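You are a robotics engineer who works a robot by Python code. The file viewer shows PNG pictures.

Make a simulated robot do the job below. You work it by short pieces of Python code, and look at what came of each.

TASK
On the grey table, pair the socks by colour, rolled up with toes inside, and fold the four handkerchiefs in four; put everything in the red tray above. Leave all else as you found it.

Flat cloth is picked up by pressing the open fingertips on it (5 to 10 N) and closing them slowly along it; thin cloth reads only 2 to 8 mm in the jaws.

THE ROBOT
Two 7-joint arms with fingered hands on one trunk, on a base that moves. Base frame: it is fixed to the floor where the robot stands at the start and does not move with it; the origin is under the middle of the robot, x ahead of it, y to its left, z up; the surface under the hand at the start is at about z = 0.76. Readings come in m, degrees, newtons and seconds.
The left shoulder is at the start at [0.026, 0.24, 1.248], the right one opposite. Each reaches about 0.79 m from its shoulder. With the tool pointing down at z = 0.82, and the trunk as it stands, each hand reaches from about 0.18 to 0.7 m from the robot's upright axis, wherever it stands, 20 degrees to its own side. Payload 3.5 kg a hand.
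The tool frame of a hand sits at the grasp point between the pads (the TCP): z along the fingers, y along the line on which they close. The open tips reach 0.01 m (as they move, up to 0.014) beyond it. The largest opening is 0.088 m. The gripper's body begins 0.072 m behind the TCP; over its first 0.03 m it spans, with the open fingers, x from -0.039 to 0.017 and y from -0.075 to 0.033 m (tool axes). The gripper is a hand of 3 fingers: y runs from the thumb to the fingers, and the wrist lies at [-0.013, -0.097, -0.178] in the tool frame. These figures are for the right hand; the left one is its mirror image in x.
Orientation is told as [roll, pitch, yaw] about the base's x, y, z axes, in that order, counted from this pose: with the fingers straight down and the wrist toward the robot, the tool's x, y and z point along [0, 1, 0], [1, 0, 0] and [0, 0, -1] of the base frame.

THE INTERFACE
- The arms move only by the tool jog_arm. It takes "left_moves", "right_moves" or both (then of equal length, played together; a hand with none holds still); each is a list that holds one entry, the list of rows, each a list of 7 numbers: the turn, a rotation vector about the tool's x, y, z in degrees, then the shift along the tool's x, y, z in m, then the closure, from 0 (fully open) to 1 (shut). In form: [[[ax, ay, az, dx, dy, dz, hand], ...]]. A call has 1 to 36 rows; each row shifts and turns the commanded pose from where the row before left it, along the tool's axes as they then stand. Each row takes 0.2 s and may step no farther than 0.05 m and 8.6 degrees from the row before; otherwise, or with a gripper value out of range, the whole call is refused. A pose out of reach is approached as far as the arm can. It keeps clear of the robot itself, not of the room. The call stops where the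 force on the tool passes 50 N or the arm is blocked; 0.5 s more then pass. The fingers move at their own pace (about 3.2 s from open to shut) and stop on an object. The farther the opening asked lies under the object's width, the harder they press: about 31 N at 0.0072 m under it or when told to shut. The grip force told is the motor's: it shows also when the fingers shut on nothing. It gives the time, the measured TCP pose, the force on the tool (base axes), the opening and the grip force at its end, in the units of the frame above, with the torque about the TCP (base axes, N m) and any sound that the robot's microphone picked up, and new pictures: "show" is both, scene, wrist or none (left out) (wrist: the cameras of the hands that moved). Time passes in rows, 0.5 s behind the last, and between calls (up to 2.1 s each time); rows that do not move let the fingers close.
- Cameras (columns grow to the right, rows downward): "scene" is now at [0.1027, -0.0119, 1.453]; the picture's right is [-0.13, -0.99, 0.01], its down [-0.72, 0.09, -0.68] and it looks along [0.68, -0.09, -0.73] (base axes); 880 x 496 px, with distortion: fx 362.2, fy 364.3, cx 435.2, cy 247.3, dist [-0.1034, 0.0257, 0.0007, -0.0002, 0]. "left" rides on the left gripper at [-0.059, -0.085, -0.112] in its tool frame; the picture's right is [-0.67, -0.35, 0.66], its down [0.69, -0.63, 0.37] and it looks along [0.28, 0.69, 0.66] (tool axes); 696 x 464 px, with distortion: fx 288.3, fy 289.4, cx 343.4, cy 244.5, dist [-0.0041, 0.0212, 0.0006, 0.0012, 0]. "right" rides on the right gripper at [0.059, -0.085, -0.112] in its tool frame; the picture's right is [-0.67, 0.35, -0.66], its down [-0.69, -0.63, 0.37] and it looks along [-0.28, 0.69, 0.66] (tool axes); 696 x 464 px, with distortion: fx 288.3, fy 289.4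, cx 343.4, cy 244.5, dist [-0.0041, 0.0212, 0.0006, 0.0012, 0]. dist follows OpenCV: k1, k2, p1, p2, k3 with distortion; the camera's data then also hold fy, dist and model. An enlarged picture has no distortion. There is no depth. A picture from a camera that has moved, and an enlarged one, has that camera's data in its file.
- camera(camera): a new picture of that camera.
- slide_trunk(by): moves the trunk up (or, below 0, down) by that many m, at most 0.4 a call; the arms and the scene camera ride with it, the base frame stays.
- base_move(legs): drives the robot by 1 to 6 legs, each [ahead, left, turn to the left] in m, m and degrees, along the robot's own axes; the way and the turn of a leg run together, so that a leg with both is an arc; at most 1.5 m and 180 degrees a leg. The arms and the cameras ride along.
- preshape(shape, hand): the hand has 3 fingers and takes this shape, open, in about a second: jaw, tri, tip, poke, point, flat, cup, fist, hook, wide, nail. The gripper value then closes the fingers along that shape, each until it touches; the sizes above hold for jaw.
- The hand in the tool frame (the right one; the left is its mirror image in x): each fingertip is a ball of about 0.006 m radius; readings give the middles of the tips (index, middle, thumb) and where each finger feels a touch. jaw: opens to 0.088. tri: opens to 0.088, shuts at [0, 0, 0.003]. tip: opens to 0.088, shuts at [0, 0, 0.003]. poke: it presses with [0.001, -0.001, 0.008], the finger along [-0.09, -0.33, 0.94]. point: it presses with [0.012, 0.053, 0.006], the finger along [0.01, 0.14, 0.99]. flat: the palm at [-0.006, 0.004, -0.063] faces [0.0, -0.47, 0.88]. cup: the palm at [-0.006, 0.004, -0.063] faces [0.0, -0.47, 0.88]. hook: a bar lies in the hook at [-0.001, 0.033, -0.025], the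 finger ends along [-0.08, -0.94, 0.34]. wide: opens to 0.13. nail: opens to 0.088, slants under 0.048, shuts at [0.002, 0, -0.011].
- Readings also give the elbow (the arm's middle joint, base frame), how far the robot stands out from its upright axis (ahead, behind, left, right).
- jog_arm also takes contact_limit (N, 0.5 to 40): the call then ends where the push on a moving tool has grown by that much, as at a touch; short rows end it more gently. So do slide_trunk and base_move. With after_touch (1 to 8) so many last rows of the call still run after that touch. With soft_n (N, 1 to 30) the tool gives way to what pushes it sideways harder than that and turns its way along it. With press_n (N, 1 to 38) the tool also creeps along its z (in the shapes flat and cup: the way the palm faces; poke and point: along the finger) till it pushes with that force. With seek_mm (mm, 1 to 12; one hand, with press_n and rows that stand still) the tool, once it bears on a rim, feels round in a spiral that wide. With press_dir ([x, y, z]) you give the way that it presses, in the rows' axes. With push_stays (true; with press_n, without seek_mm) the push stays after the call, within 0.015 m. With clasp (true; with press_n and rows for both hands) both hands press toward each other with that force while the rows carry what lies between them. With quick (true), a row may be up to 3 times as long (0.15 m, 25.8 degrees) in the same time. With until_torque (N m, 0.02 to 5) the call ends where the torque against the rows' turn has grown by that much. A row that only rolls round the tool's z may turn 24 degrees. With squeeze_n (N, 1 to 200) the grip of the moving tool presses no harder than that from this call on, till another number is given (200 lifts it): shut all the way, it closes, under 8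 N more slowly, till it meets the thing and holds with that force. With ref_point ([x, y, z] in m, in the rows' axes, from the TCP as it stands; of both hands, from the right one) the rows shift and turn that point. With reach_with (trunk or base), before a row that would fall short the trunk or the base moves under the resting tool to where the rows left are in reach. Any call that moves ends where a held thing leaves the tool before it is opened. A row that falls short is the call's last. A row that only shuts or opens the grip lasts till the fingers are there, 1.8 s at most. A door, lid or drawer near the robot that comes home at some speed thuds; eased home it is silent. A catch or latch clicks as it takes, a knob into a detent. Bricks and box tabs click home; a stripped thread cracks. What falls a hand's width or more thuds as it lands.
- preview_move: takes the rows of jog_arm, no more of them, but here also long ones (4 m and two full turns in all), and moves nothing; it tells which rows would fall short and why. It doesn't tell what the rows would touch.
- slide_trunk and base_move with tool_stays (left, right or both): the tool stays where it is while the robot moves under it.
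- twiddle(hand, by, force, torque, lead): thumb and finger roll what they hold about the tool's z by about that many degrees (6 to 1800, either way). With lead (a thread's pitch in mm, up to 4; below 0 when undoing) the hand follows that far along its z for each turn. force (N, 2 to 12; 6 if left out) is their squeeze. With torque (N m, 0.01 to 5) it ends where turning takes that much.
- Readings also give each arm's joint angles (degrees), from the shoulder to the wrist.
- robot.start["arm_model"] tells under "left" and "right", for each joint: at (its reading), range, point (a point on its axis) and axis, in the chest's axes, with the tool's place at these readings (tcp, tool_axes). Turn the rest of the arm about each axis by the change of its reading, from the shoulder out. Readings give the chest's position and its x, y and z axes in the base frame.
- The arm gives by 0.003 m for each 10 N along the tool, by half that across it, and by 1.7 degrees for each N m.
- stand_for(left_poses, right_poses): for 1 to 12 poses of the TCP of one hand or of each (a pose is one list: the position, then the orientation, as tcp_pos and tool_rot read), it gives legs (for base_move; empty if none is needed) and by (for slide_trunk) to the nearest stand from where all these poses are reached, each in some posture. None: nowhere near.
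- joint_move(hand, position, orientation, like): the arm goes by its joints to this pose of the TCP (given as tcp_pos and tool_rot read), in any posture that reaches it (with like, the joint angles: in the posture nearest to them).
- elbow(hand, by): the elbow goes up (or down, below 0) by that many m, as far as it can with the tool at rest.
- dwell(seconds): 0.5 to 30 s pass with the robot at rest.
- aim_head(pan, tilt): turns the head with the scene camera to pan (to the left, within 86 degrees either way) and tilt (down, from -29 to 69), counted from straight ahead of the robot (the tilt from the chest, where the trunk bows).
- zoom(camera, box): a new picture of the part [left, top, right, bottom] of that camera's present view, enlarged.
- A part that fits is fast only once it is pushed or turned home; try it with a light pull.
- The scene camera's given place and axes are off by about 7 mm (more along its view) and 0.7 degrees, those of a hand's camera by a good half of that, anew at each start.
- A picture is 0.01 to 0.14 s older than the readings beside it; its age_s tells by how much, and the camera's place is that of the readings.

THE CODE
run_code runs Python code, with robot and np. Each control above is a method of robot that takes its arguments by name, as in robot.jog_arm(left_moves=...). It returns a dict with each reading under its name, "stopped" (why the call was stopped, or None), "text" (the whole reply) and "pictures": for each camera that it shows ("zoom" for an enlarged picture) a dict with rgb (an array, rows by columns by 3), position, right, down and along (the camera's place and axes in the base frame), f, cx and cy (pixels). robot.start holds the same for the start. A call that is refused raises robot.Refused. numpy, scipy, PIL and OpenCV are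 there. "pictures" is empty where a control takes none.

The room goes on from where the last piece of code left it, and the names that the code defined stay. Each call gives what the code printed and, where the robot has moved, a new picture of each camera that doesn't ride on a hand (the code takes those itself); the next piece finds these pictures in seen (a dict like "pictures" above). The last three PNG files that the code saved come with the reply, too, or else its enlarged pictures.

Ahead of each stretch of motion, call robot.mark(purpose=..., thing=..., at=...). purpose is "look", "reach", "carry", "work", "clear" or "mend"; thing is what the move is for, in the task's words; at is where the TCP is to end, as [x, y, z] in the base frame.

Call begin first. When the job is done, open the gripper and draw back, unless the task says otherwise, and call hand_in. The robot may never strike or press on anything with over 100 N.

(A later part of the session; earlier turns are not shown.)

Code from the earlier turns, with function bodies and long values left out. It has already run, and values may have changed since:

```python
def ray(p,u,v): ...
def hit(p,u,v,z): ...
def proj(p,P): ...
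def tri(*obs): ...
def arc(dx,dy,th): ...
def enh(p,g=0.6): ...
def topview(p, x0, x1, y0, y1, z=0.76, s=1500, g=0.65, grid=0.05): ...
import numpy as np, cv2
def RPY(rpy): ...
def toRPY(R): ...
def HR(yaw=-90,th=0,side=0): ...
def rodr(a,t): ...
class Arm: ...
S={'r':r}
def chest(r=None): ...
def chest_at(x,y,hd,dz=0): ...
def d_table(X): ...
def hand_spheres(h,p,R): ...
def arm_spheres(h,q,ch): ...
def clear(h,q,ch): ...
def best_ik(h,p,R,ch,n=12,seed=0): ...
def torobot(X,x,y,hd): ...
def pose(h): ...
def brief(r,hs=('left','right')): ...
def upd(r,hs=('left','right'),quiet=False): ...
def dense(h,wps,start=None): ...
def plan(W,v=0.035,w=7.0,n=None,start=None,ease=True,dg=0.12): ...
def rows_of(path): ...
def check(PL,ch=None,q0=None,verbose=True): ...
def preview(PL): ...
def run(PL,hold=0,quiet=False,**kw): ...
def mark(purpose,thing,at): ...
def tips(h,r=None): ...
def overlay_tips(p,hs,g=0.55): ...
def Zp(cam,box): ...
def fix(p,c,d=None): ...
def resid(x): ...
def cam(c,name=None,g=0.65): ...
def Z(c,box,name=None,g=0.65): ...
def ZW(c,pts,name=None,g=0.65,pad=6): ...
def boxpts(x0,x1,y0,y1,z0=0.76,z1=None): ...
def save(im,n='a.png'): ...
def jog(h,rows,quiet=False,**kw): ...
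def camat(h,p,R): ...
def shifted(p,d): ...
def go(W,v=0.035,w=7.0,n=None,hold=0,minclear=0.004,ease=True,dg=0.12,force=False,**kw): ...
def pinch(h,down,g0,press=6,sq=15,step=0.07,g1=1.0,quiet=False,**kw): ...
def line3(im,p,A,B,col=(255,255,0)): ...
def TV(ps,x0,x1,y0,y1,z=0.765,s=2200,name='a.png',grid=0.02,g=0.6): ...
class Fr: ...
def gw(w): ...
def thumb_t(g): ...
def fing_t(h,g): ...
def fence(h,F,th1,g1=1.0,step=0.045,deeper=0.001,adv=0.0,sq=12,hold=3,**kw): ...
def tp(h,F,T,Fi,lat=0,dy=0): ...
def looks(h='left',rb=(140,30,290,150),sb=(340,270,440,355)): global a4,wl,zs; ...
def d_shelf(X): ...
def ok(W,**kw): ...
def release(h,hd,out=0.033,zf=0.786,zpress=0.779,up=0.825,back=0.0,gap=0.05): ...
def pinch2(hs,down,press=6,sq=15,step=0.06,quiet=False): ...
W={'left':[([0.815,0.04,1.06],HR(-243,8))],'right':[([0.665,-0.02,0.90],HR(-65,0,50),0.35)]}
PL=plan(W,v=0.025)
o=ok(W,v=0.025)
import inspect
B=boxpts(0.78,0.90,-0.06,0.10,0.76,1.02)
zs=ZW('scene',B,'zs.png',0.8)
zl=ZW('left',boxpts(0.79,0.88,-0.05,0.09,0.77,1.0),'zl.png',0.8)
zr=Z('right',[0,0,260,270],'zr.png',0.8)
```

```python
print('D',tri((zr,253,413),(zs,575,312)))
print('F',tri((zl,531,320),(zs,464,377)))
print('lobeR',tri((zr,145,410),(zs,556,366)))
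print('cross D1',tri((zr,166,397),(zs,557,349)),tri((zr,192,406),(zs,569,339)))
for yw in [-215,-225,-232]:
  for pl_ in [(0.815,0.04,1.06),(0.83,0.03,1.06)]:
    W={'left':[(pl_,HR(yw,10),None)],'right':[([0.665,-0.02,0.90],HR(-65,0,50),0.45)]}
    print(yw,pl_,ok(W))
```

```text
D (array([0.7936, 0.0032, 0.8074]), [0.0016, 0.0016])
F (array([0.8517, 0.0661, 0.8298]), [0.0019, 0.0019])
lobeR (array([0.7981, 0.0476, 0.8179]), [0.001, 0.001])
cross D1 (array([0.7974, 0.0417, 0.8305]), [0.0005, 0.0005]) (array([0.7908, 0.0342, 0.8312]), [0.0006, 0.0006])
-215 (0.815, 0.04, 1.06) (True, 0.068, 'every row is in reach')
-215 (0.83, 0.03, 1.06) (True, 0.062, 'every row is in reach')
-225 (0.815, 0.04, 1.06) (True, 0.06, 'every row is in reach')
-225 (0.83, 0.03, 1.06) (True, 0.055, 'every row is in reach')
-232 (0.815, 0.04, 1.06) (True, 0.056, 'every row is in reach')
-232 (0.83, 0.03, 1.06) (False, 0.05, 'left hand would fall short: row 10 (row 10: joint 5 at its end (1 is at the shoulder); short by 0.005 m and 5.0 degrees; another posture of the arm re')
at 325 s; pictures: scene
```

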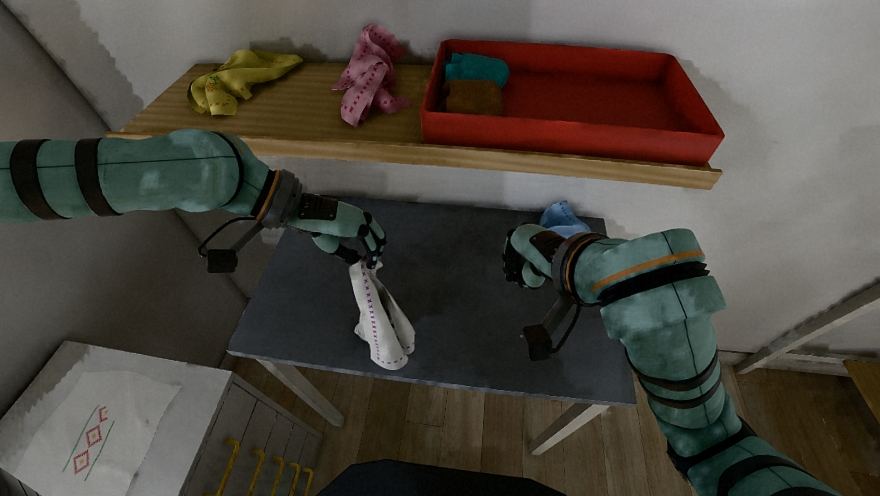

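```python
mark('reach','second corner of the white handkerchief',[0.665,-0.02,0.90])
W={'left':[((0.815,0.04,1.06),HR(-222,10),None)],'right':[([0.665,-0.02,0.90],HR(-65,0,50),0.45)]}
r=go(W,hold=3)
ps=ZW('scene',boxpts(0.65,0.90,-0.08,0.12,0.76,1.07),'zs.png',0.8); pl=cam('left','l0.png',0.8); pr=cam('right','r0.png',0.8)
```

```text
L p [0.8151, 0.0403, 1.0596] rot [-0.4, -10.0, 138.2] F [-1.2, -2.3, -1.7] w 0.0011 gf 15.2 q [77.9, 63.8, -62.0, 109.9, 164.0, -92.5, -45.6]
R p [0.6632, -0.0214, 0.9005] rot [49.9, -0.3, -65.3] F [-0.2, 1.6, 0.9] w 0.0469 gf 0.1 q [16.0, 11.8, -9.4, 110.5, 84.9, -90.1, 44.4]
  > left joints allow a turn about the tool's z of: [0.0, -100.0]
  > right joints allow a turn about the tool's z of: [80.0, -110.0]
at 329 s; pictures: scene, zs.png, l0.png, r0.png
```

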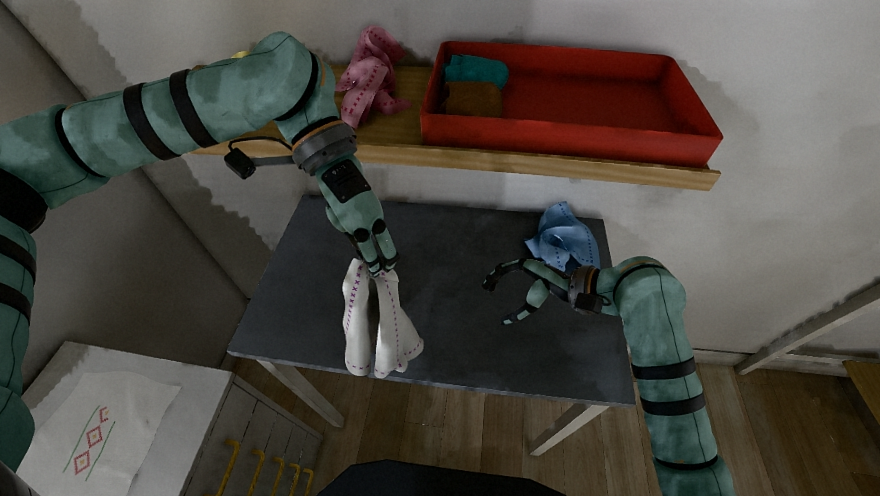

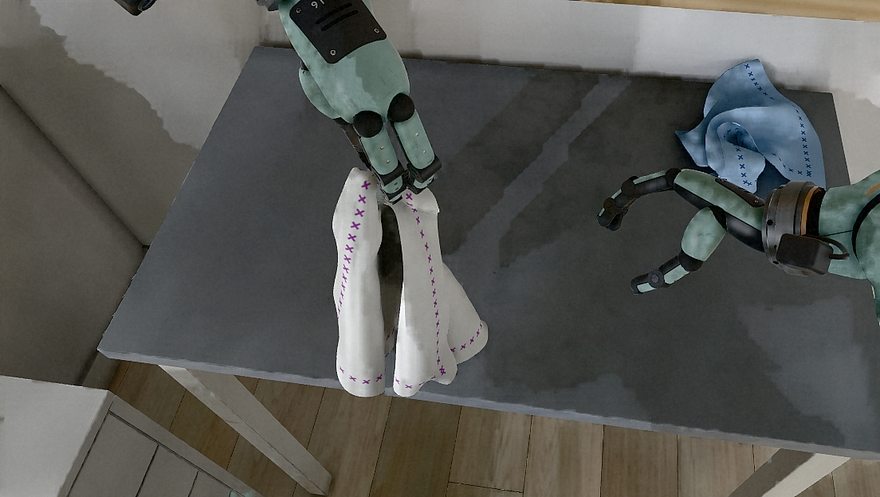

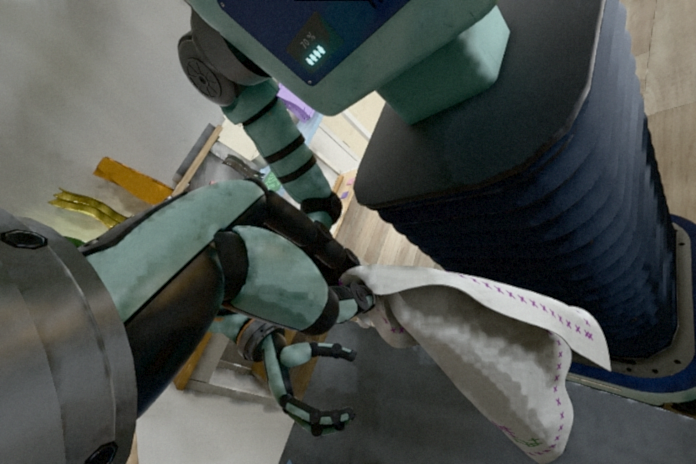

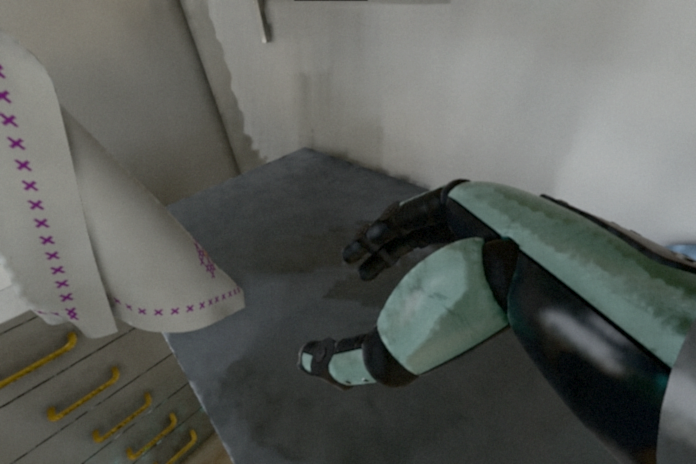

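```python
zs=ZW('scene',boxpts(0.74,0.87,0.0,0.12,0.80,0.98),'zs.png',0.8); zr=Z('right',[0,100,330,380],'zr.png',0.8); zl=Z('left',[330,230,660,464],'zl.png',0.8)
print(tips('left'),tips('right'))
```

```text
[[0.8136 0.047  1.0579]
 [0.8043 0.0365 1.0582]
 [0.8185 0.0384 1.0581]] [[ 0.681  -0.0463  0.9022]
 [ 0.6723 -0.0498  0.8913]
 [ 0.6515  0.0081  0.8994]]
at 329 s; pictures: zs.png, zr.png, zl.png
```

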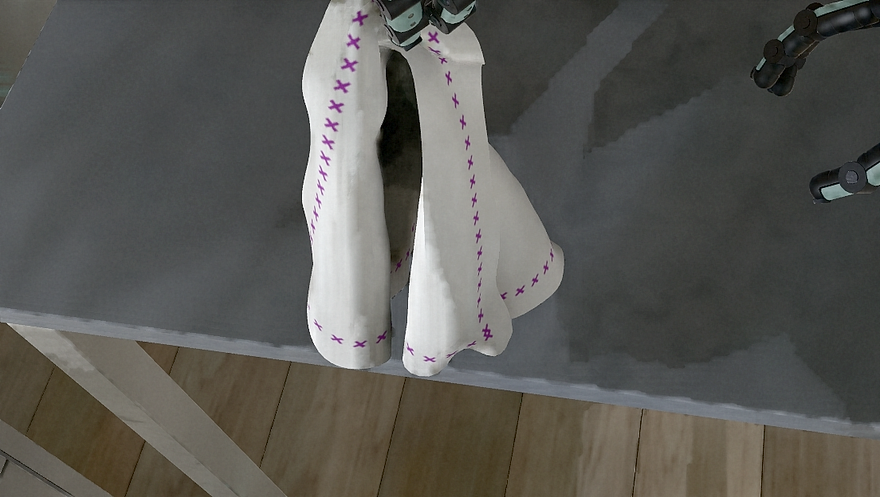

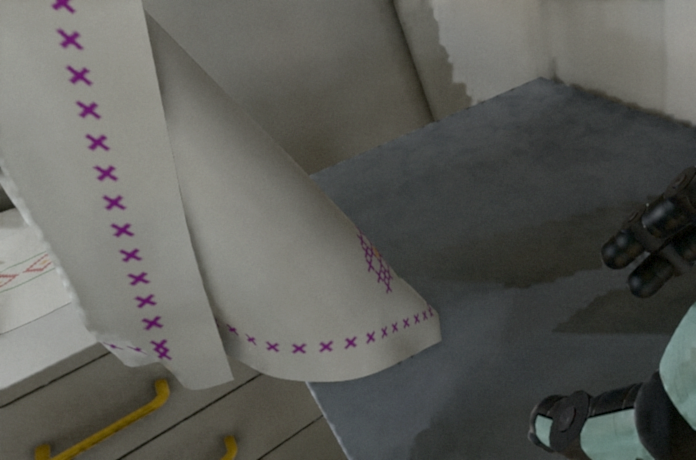

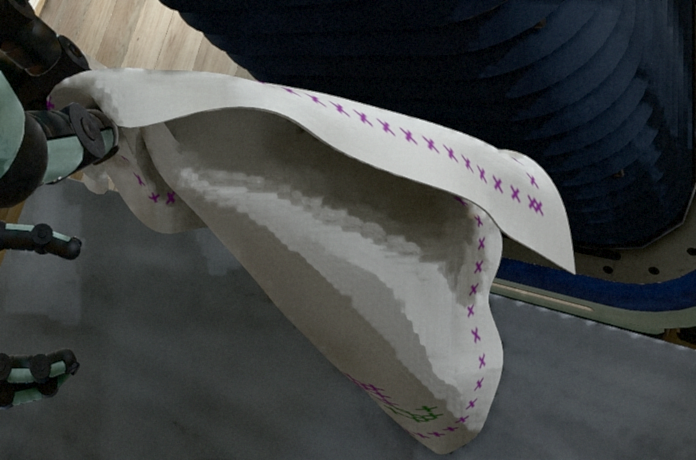

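```python
a=[(162,350),(152,323),(145,301),(139,278),(131,255),(123,230),(114,203),(106,173),(97,142),(88,110),(79,75),(70,39)]
b=[(487,332),(481,315),(480,300),(480,285),(480,269),(479,253),(478,236),(476,218),(475,200),(473,181),(470,162),(467,143)]
for u,v in zip(a,b): print(tri((zr,*u),(zs,*v)))
print('D',tri((zr,234,379),(zs,512,330)),tri((zr,234,379),(zs,513,318)))
print('low',tri((zr,190,388),(zs,495,355)))
print('K',tri((zr,441,340),(zl,442,453)),tri((zr,441,340),(zs,563,262)))
```

```text
(array([0.7968, 0.0881, 0.8788]), [0.0005, 0.0005])
(array([0.7991, 0.0847, 0.8898]), [0.0007, 0.0007])
(array([0.7993, 0.0815, 0.8991]), [0.0008, 0.0008])
(array([0.7991, 0.0781, 0.9082]), [0.0012, 0.0012])
(array([0.7988, 0.0749, 0.9175]), [0.0011, 0.0011])
(array([0.7989, 0.0717, 0.9267]), [0.0012, 0.0012])
(array([0.799 , 0.0684, 0.9362]), [0.0012, 0.0012])
(array([0.7996, 0.0648, 0.9458]), [0.0014, 0.0014])
(array([0.7997, 0.0613, 0.9553]), [0.0016, 0.0016])
(array([0.8003, 0.0577, 0.9647]), [0.0015, 0.0015])
(array([0.8012, 0.054 , 0.9741]), [0.0018, 0.0018])
(array([0.8021, 0.0504, 0.9832]), [0.002, 0.002])
D (array([0.7894, 0.0772, 0.8545]), [0.0004, 0.0004]) (array([0.7884, 0.0748, 0.857 ]), [0.0021, 0.0021])
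low (array([0.7945, 0.0907, 0.8579]), [0.0005, 0.0005])
K (array([ 0.8168, -0.013 ,  0.7735]), [0.0032, 0.0032]) (array([0.78  , 0.0076, 0.8042]), [0.0121, 0.0121])
at 329 s; pictures: none, as the robot has not moved
```

```python
for u,v in [((136,350),(471,343)),((117,346),(450,356))]: print(tri((zr,*u),(zs,*v)))
R_=[(232,329),(251,338),(273,347),(298,348),(326,346),(350,342),(370,337),(384,331),(395,326)]
for v in [(503,296),(520,291),(535,280),(546,267),(551,254)]:
    res=[tri((zr,*u),(zs,*v)) for u in R_]; k=int(np.argmin([r_[1][0] for r_ in res])); print(v,k,res[k])
for v in [(430,358),(411,350)]: print(hit(zs,*v,0.872))
# free edge
edge_r=[(147+ (234-147)*t*(0.75+0.25*t),10+369*t) for t in np.linspace(0,1,60)]
edge_r=np.array([(147,10),(160,90),(175,165),(190,235),(210,305),(234,379)],float)
er=np.array([np.interp(np.linspace(10,379,200),edge_r[:,1],edge_r[:,0]),np.linspace(10,379,200)]).T
for v in [(489,145),(495,200),(502,260),(509,305)]:
    res=[tri((zr,*u),(zs,*v)) for u in er]; k=int(np.argmin([r_[1][0] for r_ in res])); print(v,er[k],res[k])
for psi in [35,45,55,65]:
  for side in [90,75]:
    R=HR(psi-90,0,side); T=np.array([0.797,0.088,0.882])
    W={'right':[(T-0.06*R[:,2],R,0.6),(T,R,0.6)]}
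    print(psi,side,ok(W))
```

```text
(array([0.8024, 0.0947, 0.8807]), [0.0003, 0.0003])
(array([0.8107, 0.1006, 0.8805]), [0.0011, 0.0011])
(503, 296) 2 (array([0.7971, 0.0606, 0.8526]), [0.0007, 0.0007])
(520, 291) 2 (array([0.7886, 0.0597, 0.8591]), [0.0008, 0.0008])
(535, 280) 0 (array([0.7789, 0.0642, 0.8843]), [0.0002, 0.0002])
(546, 267) 4 (array([0.7793, 0.0433, 0.8518]), [0.0007, 0.0007])
(551, 254) 5 (array([0.7785, 0.0346, 0.8471]), [0.0006, 0.0006])
[0.8204 0.1009 0.872 ]
[0.8296 0.0985 0.872 ]
(489, 145) [164.0261 110.1307] (array([0.7976, 0.04  , 0.9597]), [0.0, 0.0])
(495, 200) [181.5201 195.4271] (array([0.7954, 0.0509, 0.9324]), [0.0, 0.0])
(502, 260) [204.1235 284.4322] (array([0.793 , 0.063 , 0.8987]), [0.0, 0.0])
(509, 305) [223.7764 347.4774] (array([0.7904, 0.072 , 0.8706]), [0.0001, 0.0001])
35 90 (True, 0.054, 'every row is in reach')
35 75 (True, 0.078, 'every row is in reach')
45 90 (True, 0.054, 'every row is in reach')
45 75 (True, 0.077, 'every row is in reach')
55 90 (True, 0.054, 'every row is in reach')
55 75 (True, 0.066, 'every row is in reach')
65 90 (True, 0.054, 'every row is in reach')
65 75 (True, 0.056, 'every row is in reach')
at 329 s; pictures: scene
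```

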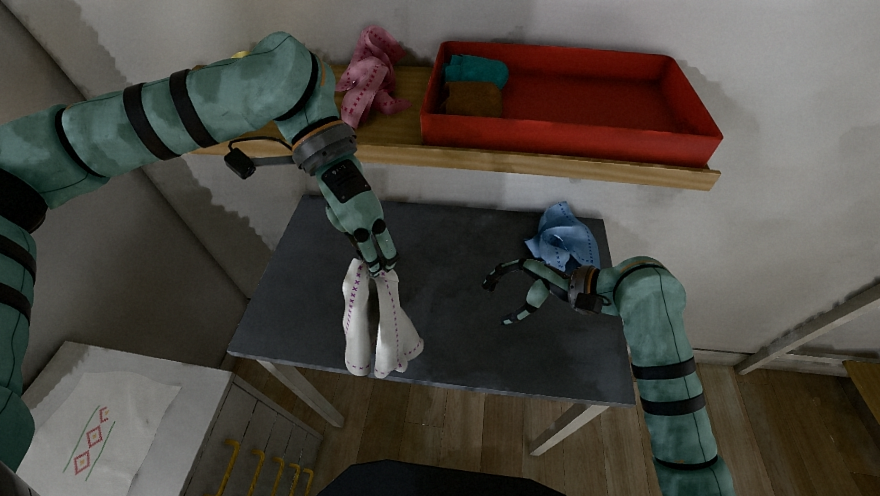

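```python
R_=[(232,329),(251,338),(273,347),(298,348),(326,346),(350,342),(370,337),(384,331),(395,326),(405,322),(415,318)]
Sx=[(503,296),(520,291),(535,280),(546,267),(551,254)]
for k in range(5):
    X=[tri((zr,*R_[k+i]),(zs,*v)) for i,v in enumerate(Sx)]
    P=np.array([x[0] for x in X]); print(k,[x[1][0] for x in X],np.linalg.norm(np.diff(P,axis=0),axis=1).round(4)); print(P.round(3).tolist())
# chain along rays with known pitch, left camera
def chain(p,uv,X0,pitch=0.0112,sign=1):
    out=[np.array(X0)]
    for u,v in uv:
        o,d=ray(p,u,v); t0=(out[-1]-o)@d; h2=pitch**2-np.sum((o+t0*d-out[-1])**2)
        out.append(o+(t0+sign*np.sqrt(max(h2,0)))*d)
    return np.array(out)
print(zr['position'],zs['position'],zl['position'])
F_=[(536,207),(516,193),(499,182),(483,172),(467,163),(451,154),(431,144)]
print(tri((zl,575,274),(zs,312,290)))
```

```text
0 [0.0016, 0.0011, 0.0006, 0.0014, 0.0019] [0.0088 0.0094 0.0093 0.011 ]
[[0.794, 0.068, 0.873], [0.787, 0.064, 0.87], [0.781, 0.058, 0.866], [0.777, 0.05, 0.862], [0.776, 0.041, 0.856]]
1 [0.0011, 0.0008, 0.0007, 0.0007, 0.0006] [0.0096 0.0098 0.0106 0.01  ]
[[0.795, 0.065, 0.864], [0.789, 0.06, 0.859], [0.783, 0.052, 0.856], [0.779, 0.043, 0.852], [0.778, 0.035, 0.847]]
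2 [0.0007, 0.0022, 0.003, 0.0033, 0.0032] [0.0098 0.0109 0.0098 0.0088]
[[0.797, 0.061, 0.853], [0.791, 0.054, 0.849], [0.785, 0.046, 0.845], [0.781, 0.037, 0.843], [0.78, 0.029, 0.84]]
3 [0.0022, 0.0046, 0.0057, 0.006, 0.0057] [0.0108 0.0103 0.0091 0.007 ]
[[0.799, 0.055, 0.842], [0.793, 0.047, 0.837], [0.788, 0.039, 0.836], [0.783, 0.031, 0.835], [0.782, 0.024, 0.835]]
4 [0.0048, 0.0075, 0.0086, 0.0086, 0.0079] [0.0101 0.0099 0.0085 0.0063]
[[0.802, 0.048, 0.829], [0.796, 0.04, 0.827], [0.789, 0.033, 0.828], [0.785, 0.026, 0.831], [0.783, 0.02, 0.832]]
[0.587  0.0361 1.0153] [0.7123 0.2668 1.3843] [0.9274 0.0104 1.1561]
(array([0.8805, 0.0703, 0.8627]), [0.0054, 0.0054])
at 329 s; pictures: none, as the robot has not moved
```

```python
W={'left':[((0.868,0.02,1.05),HR(-190,5),None),((0.82,-0.015,0.975),HR(-163,-5),None),((0.74,-0.06,0.87),HR(-152,-18),None),((0.665,-0.105,0.805),HR(-150,-28),None),((0.63,-0.127,0.787),HR(-150,-28),None)],
   'right':[((0.63,-0.01,0.905),HR(-68,0,40),0.5),((0.59,0.0,0.905),HR(-74,2,25),0.55),((0.56,0.02,0.895),HR(-80,4,12),0.6),((0.545,0.03,0.885),HR(-85,5,4),0.6),((0.54,0.035,0.88),HR(-85,5,0),0.6)]}
print(ok(W,v=0.025))
check(plan(W,v=0.025))
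```

```text
(True, -0.012, 'every row is in reach')
left rows 22 clear shelf/table/wall [-0.012  0.059  0.175] at [17 22 22] ikerr 0.0018 qend [ 80. -12. -75.  11. 102. -72.  -3.]
right rows 22 clear shelf/table/wall [0.078 0.152 0.287] at [0 0 0] ikerr 0.0001 qend [   2.   19.  -23.  141.   34. -110.   62.]
arm-arm 0.082 at 22
at 329 s; pictures: scene
```

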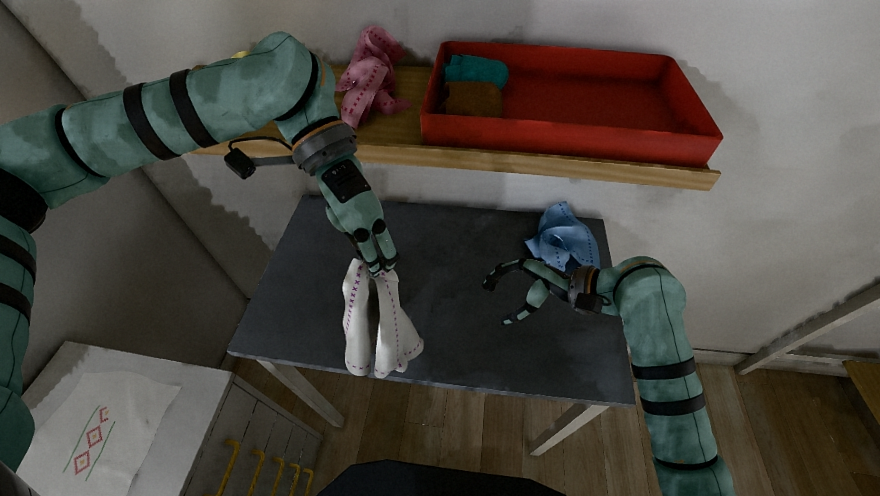

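```python
W={'left':[((0.90,0.035,1.05),HR(-190,5),None),((0.865,0.005,0.975),HR(-165,-3),None),((0.79,-0.03,0.87),HR(-155,-12),None),((0.715,-0.06,0.805),HR(-152,-18),None),((0.675,-0.08,0.787),HR(-150,-20),None)],
   'right':[((0.63,-0.01,0.905),HR(-68,0,40),0.5),((0.60,0.0,0.905),HR(-74,2,25),0.55),((0.58,0.01,0.895),HR(-80,4,12),0.6),((0.565,0.02,0.885),HR(-85,5,4),0.6),((0.56,0.025,0.88),HR(-85,5,0),0.6)]}
print(ok(W,v=0.025))
_=check(plan(W,v=0.025))
```

```text
(True, 0.029, 'every row is in reach')
left rows 22 clear shelf/table/wall [0.029 0.063 0.234] at [17 22 22] ikerr 0.0002 qend [ 69.  19. -77.  71.  85. -70.  27.]
right rows 22 clear shelf/table/wall [0.078 0.151 0.287] at [ 0 22  0] ikerr 0.0002 qend [   5.   17.  -26.  138.   33. -112.   64.]
arm-arm 0.085 at 22
at 329 s; pictures: scene
```

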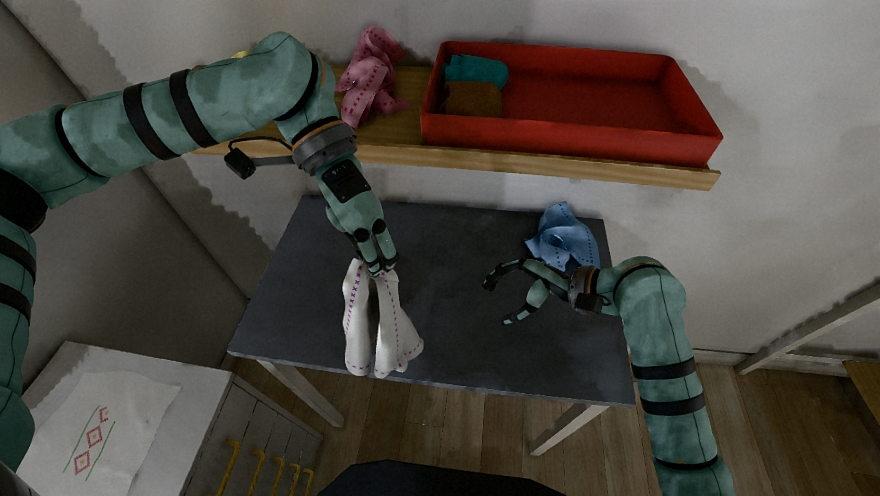

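```python
mark('work','spread the white handkerchief on the table',[0.675,-0.08,0.787])
r=go(W,v=0.025,hold=2)
ps=ZW('scene',boxpts(0.62,1.0,-0.18,0.10,0.76,0.85),'zs.png',0.8); pl=cam('left','l0.png',0.8); pr=cam('right','r0.png',0.8)
```

```text
L p [0.6748, -0.0811, 0.7879] rot [0.2, 19.7, -150.0] F [-0.1, -0.6, -0.5] w 0.0011 gf 14.8 q [73.3, 20.1, -83.3, 71.9, 87.6, -64.5, 27.6]
R p [0.5614, 0.0252, 0.8808] rot [0.0, -4.8, -84.9] F [0.2, 0.0, -0.1] w 0.0349 gf 0.1 q [5.9, 17.3, -26.9, 138.4, 33.3, -113.7, 65.7]
  > left joints allow a turn about the tool's z of: [50.0, -70.0]
  > right joints allow a turn about the tool's z of: [40.0, -320.0]
at 335 s; pictures: scene, zs.png, l0.png, r0.png
```

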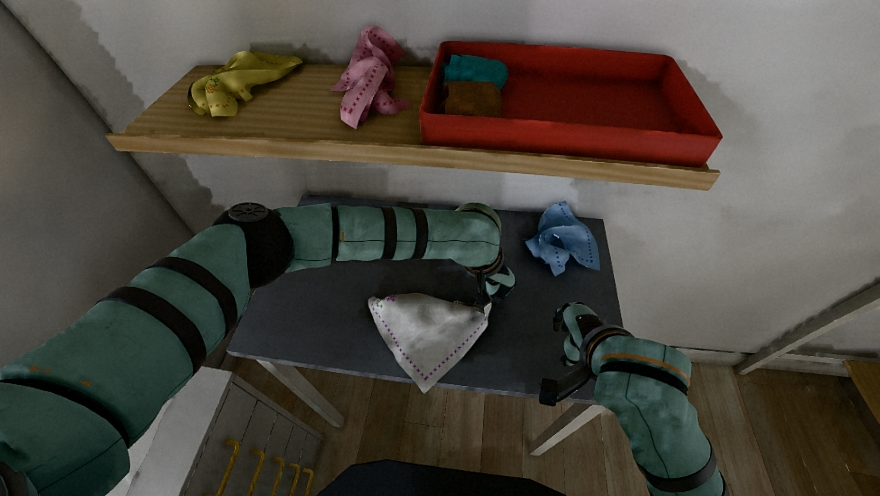

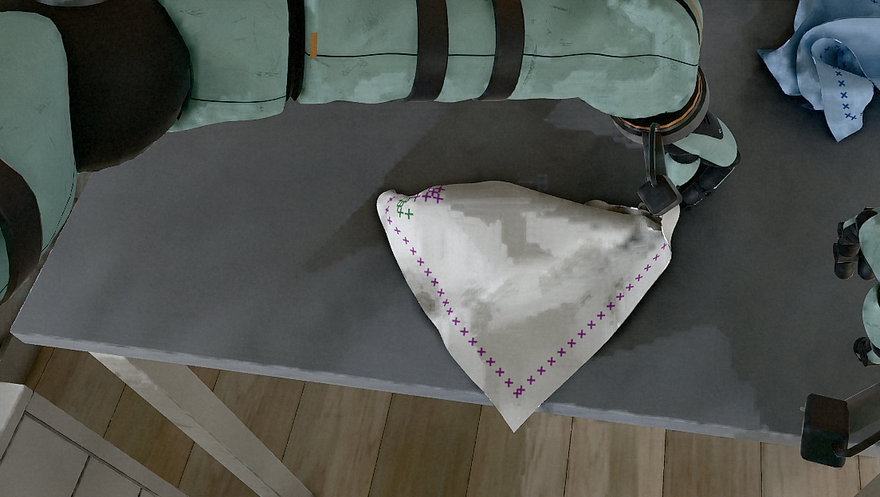

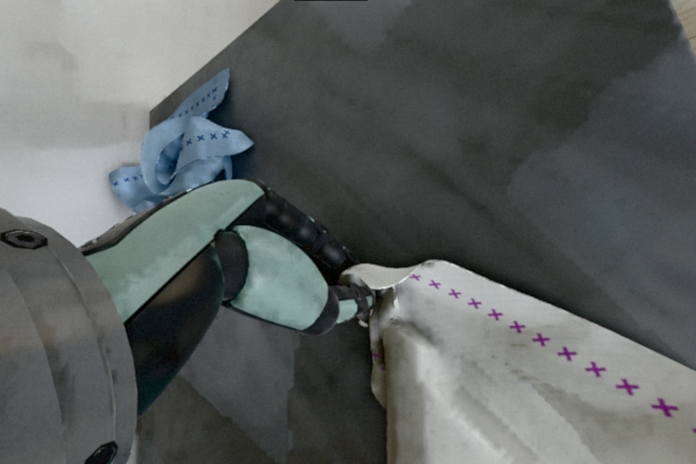

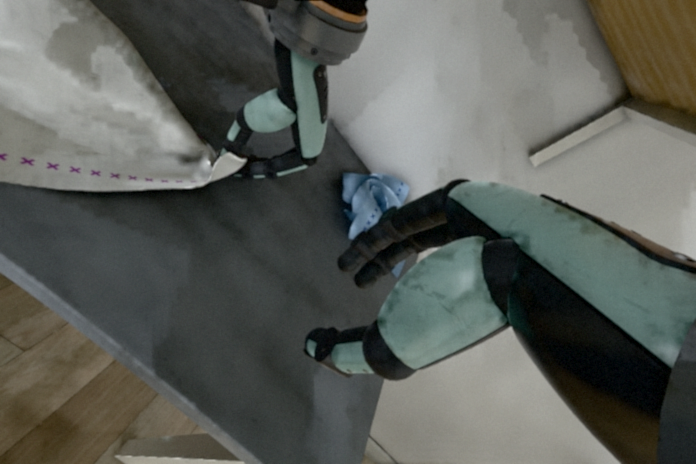

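```python
print('F',hit(ps,514,432,0.76),'Fst',hit(ps,518,393,0.763),'K',hit(ps,380,197,0.765),'E',hit(ps,668,250,0.765))
TV([ps,pl],0.62,0.95,-0.18,0.12,z=0.765,s=1900,name='a.png',g=0.8)
z1=Z('left',[300,220,520,440],'zl.png',0.7); z2=Z('right',[130,90,330,220],'zr.png',0.7)
print(tips('left'))
```

```text
F [0.7654 0.0913 0.76  ] Fst [0.7665 0.0659 0.763 ] K [ 0.9006 -0.0737  0.765 ] E [ 0.6685 -0.056   0.765 ]
[[ 0.6694 -0.0796  0.7836]
 [ 0.6754 -0.0915  0.7841]
 [ 0.6779 -0.0784  0.7885]]
at 335 s; pictures: a.png, zl.png, zr.png
```

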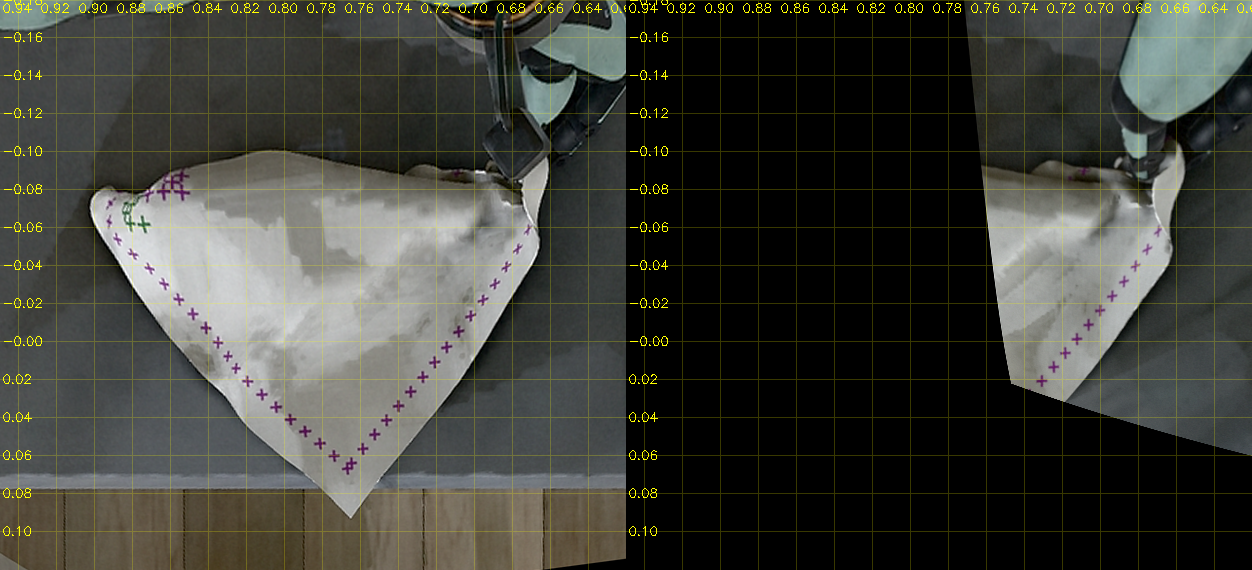

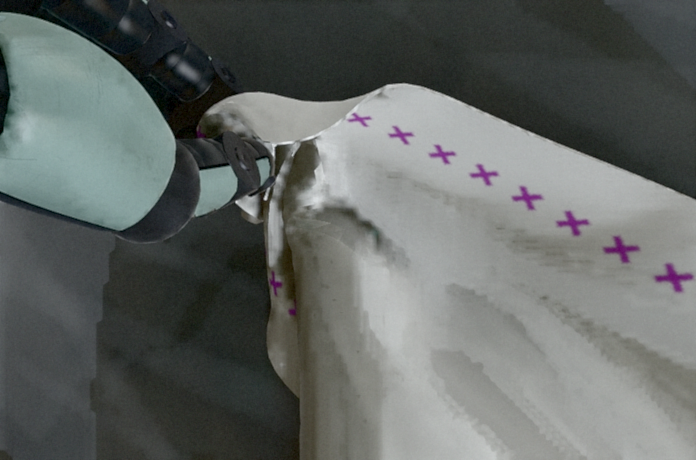

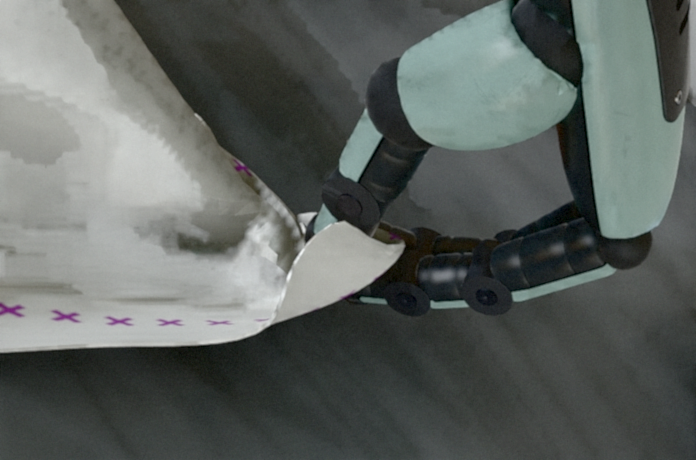

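```python
mark('reach','front corner of the white handkerchief',[0.767,0.085,0.80])
p,R=pose('left')
u=np.array([np.cos(np.radians(-150)),np.sin(np.radians(-150)),0])
W={'left':[(p+0.012*u+[0,0,-0.003],HR(-150,-12),0.72),(p+0.016*u+[0,0,0.012],HR(-150,-8),0.62),(p+0.018*u+[0,0,0.045],HR(-148,-5),0.6),((0.71,0.0,0.845),HR(-120,10),0.55),((0.767,0.085,0.805),HR(-90,30),0.5)]}
print(ok(W,v=0.03,dg=0.07)); _=check(plan(W,v=0.03,dg=0.07))
```

```text
(True, 0.019, 'every row is in reach')
left rows 18 clear shelf/table/wall [0.019 0.063 0.233] at [7 2 4] ikerr 0.0002 qend [  19.   31.  -82.  123.  -14. -111.  123.]
arm-arm 0.061 at 11
at 335 s; pictures: scene
```

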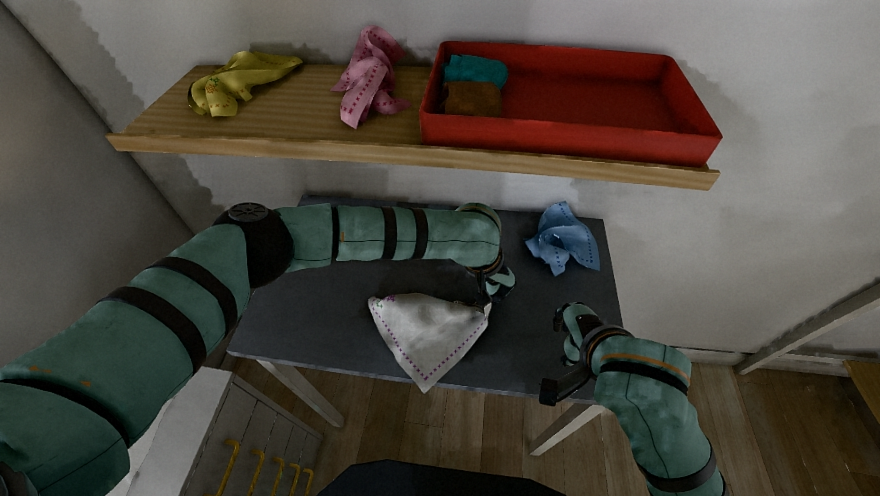

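```python
mark('clear','white handkerchief',(p+0.018*u+[0,0,0.045]).tolist())
r=go({'left':W['left'][:3]},v=0.015,dg=0.07,hold=1)
ps=ZW('scene',boxpts(0.62,0.95,-0.18,0.10,0.76,0.82),'zs.png',0.8); pl=cam('left','l0.png',0.8); pr=cam('right','r0.png',0.8)
```

```text
L p [0.6591, -0.0902, 0.8327] rot [0.2, 5.0, -148.2] F [0.0, -2.4, -1.3] w 0.0332 gf 0.0 q [71.9, 27.9, -79.6, 85.2, 75.0, -54.1, 34.2]
  > left joints allow a turn about the tool's z of: [70.0, -110.0]
at 338 s; pictures: scene, zs.png, l0.png, r0.png
```

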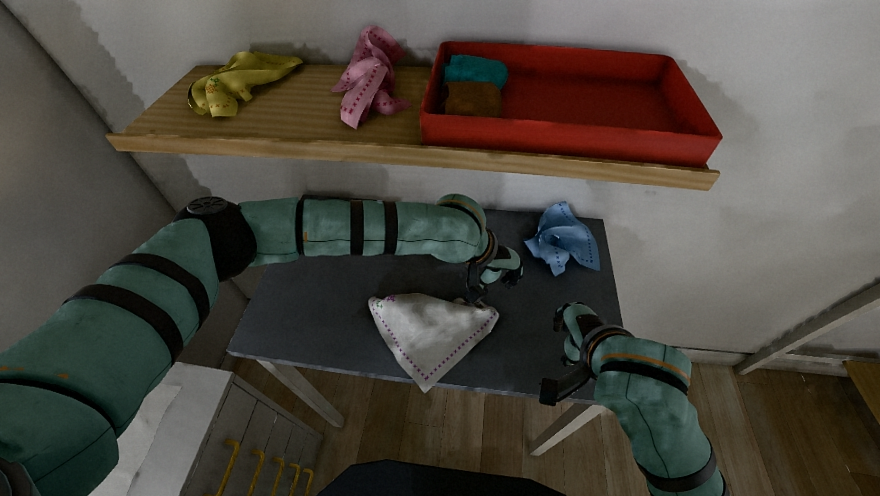

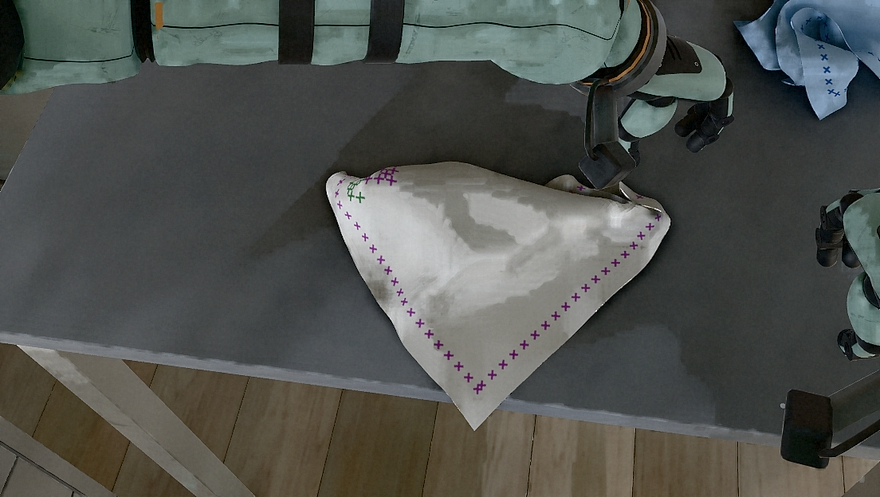

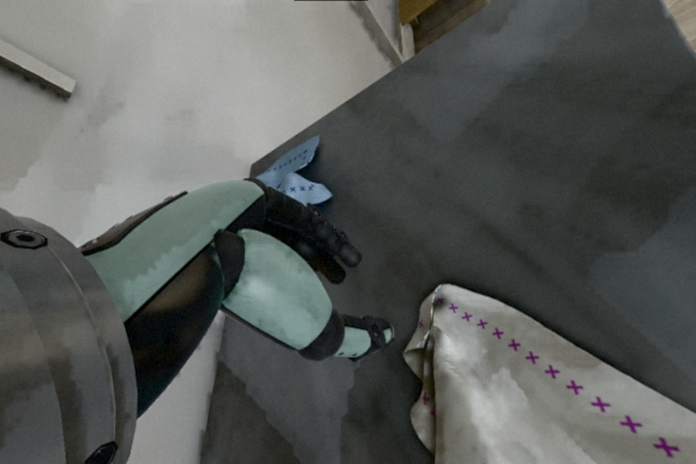

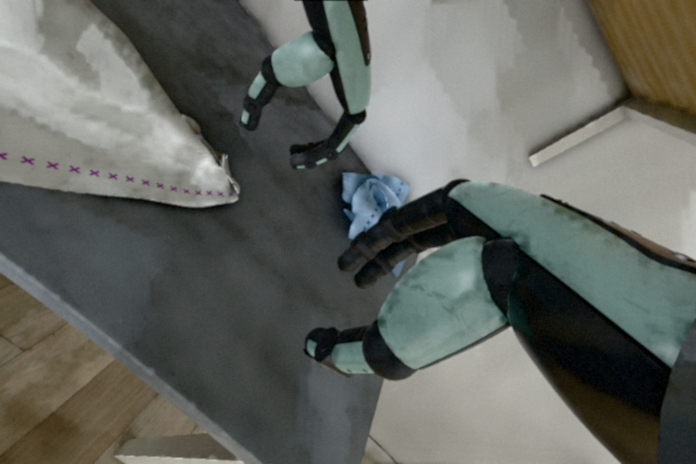

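```python
z1=Z('left',[380,270,560,450],'zl.png',0.7); z2=Z('right',[130,100,270,220],'zr.png',0.7); z3=ZW('scene',boxpts(0.64,0.74,-0.11,-0.03,0.76,0.78),'zs2.png',0.7)
print('F',hit(ps,474,430,0.76),hit(ps,480,387,0.763))
```

```text
F [0.7649 0.0907 0.76  ] [0.765  0.0644 0.763 ]
at 338 s; pictures: zl.png, zr.png, zs2.png
```

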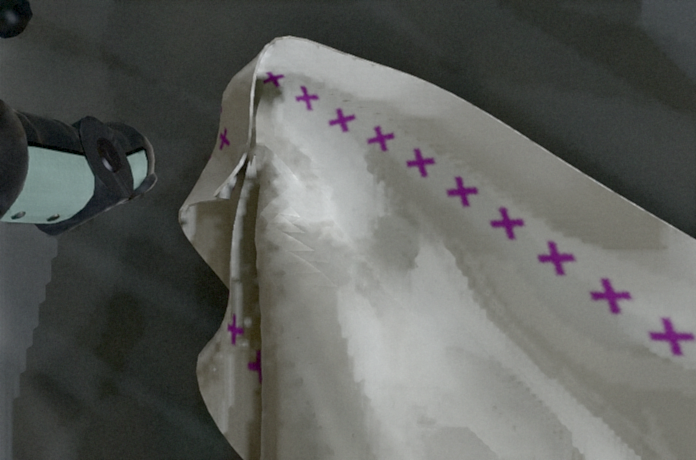

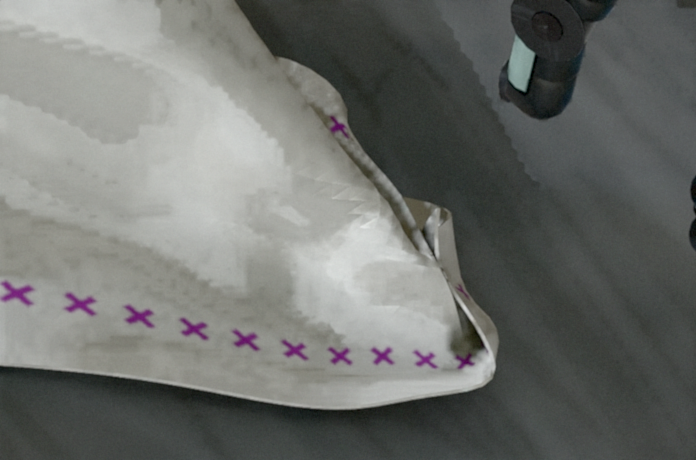

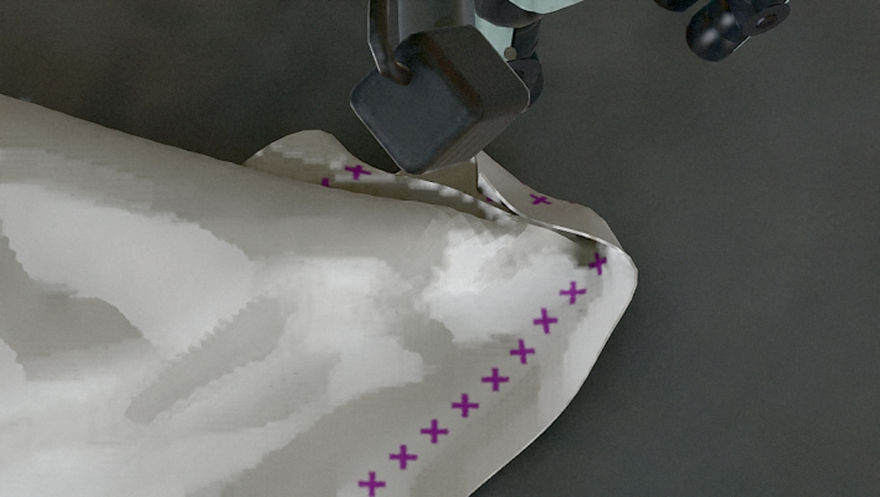

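```python
Fq=Fr(np.array([0.7655,0.068,0]),-90)
w1=tp('left',Fq,(-0.042,0.765),(0.008,0.792),lat=0.002); w2=tp('left',Fq,(-0.036,0.748),(0.014,0.777),lat=0.002)
print(w2[0],toRPY(w2[1]),w2[2])
W={'left':[((0.705,-0.005,0.845),HR(-122,10),0.55),((0.755,0.07,0.82),HR(-96,25),0.5),w1,w2]}
print(ok(W,v=0.03)); _=check(plan(W,v=0.03))
print(Fq.p(0,0.76,0.002), fing_t('left',0.9),thumb_t(0.9))
```

```text
[0.7675 0.0802 0.765 ] [  0.     -30.6093 -90.    ] 0.4792944360175435
(True, 0.018, 'every row is in reach')
left rows 13 clear shelf/table/wall [0.018 0.053 0.234] at [ 0 13  0] ikerr 0.0000 qend [  19.   30.  -84.  114.  -18. -106.  127.]
arm-arm 0.062 at 5
[0.7675 0.068  0.76  ] [0.002  0.0103 0.003 ] [ 0.     -0.0108  0.0015]
at 338 s; pictures: scene
```

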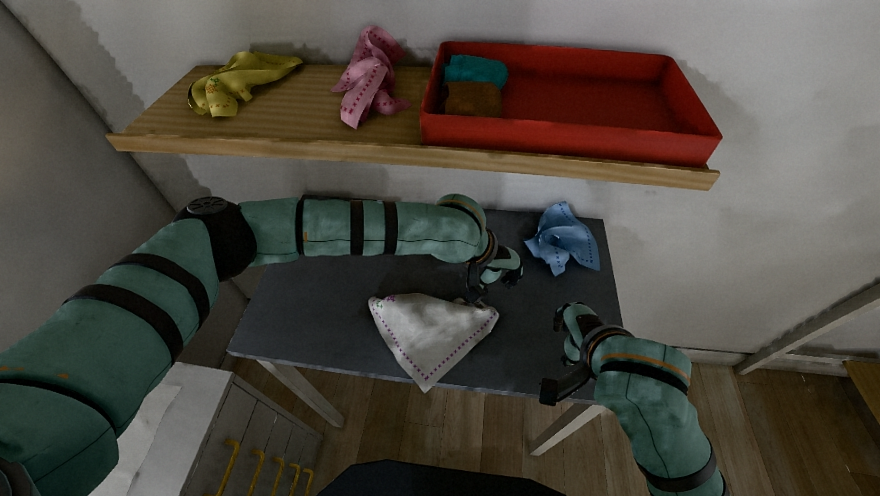

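```python
w1=tp('left',Fq,(-0.042,0.765),(0.008,0.792),lat=0.0); w2=tp('left',Fq,(-0.034,0.748),(0.014,0.776),lat=0.0)
W={'left':[((0.705,-0.005,0.845),HR(-122,10),0.55),((0.755,0.07,0.82),HR(-96,25),0.5),w1,w2]}
mark('reach','front corner of the white handkerchief',w2[0].tolist())
r=go(W,v=0.028,hold=1)
print(tips('left'))
ps=ZW('scene',boxpts(0.72,0.82,0.02,0.12,0.74,0.80),'zs.png',0.8); pl=Z('left',[280,200,520,400],'zl.png',0.8); pr=cam('right','r0.png',0.8)
```

```text
L p [0.7654, 0.0804, 0.765] rot [-0.1, -30.5, -89.9] F [0.4, -0.2, -2.2] w 0.0435 gf 0.1 q [19.0, 29.8, -83.4, 114.5, -18.6, -105.4, 126.7]
  > left joints allow a turn about the tool's z of: [160.0, -60.0]
[[0.761  0.0546 0.7764]
 [0.7754 0.0549 0.7761]
 [0.7655 0.1034 0.7477]]
at 341 s; pictures: scene, zs.png, zl.png, r0.png
```

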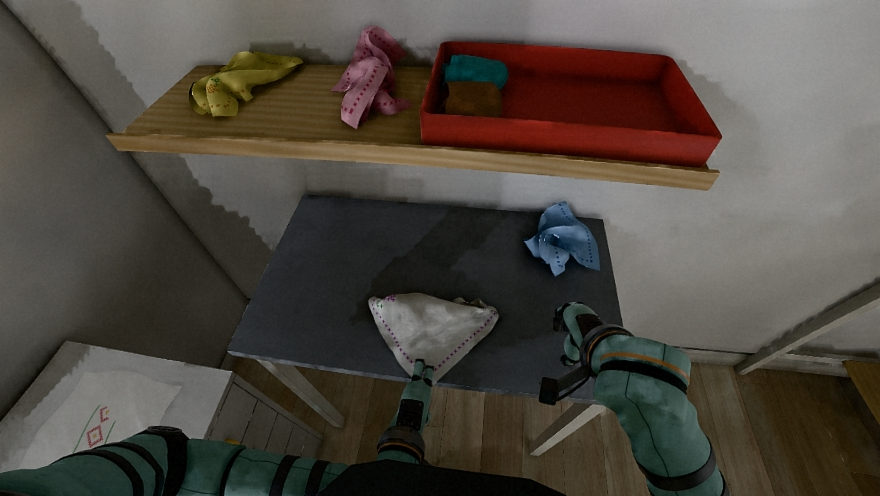

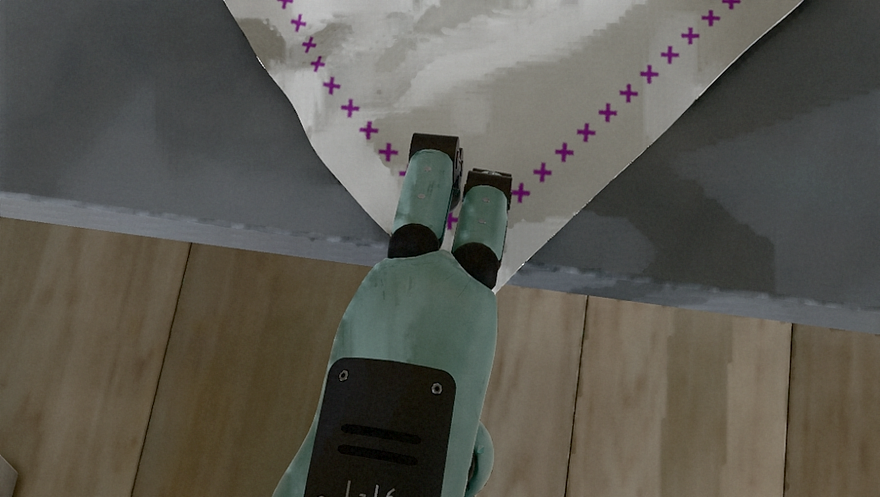

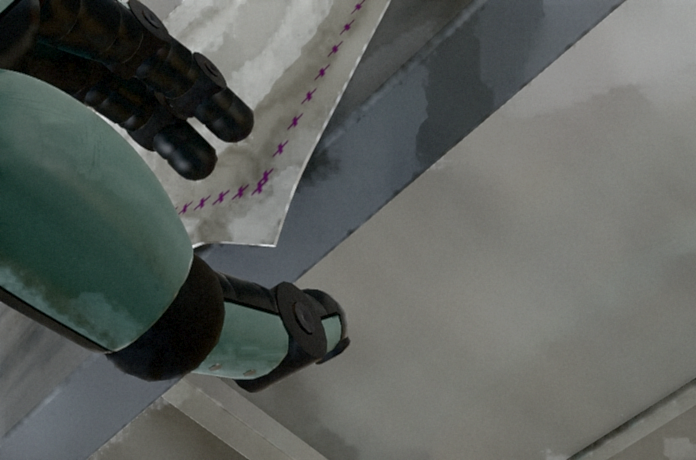

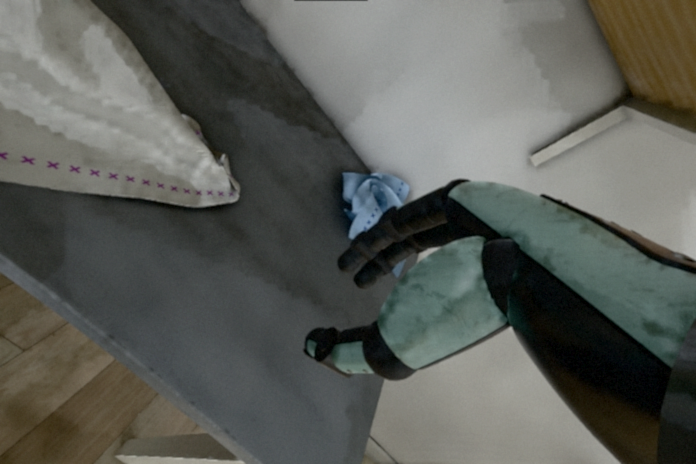

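```python
for z in [0.755,0.76,0.765]: print(hit(pl,276,246,z),hit(pl,263,183,z+0.002))
lat=-0.001
W={'left':[tp('left',Fq,(-0.017,0.750),(0.014,0.772),lat=lat),tp('left',Fq,(-0.0095,0.760),(0.014,0.771),lat=lat),tp('left',Fq,(-0.003,0.7695),(0.013,0.774),lat=lat),tp('left',Fq,(0.001,0.772),(0.0125,0.775),lat=lat)]}
for w in W['left']: print(w[0],toRPY(w[1]),w[2])
print(ok(W,v=0.008,w=4,dg=0.06))
```

```text
[0.7686 0.0792 0.755 ] [0.7696 0.0498 0.757 ]
[0.7641 0.0894 0.76  ] [0.7649 0.0627 0.762 ]
[0.7596 0.0996 0.765 ] [0.7602 0.0756 0.767 ]
[0.7645 0.0709 0.7634] [  0.    -36.116 -90.   ] 0.706745337729926
[0.7645 0.0667 0.7679] [ -0.   -27.19 -90.  ] 0.8454360748200201
[0.7645 0.0635 0.7737] [  0.     -22.6596 -90.    ] 0.9526348259931646
[0.7645 0.0618 0.7752] [  0.     -25.9308 -90.    ] 1.0
(True, 0.047, 'every row is in reach')
at 341 s; pictures: scene
```

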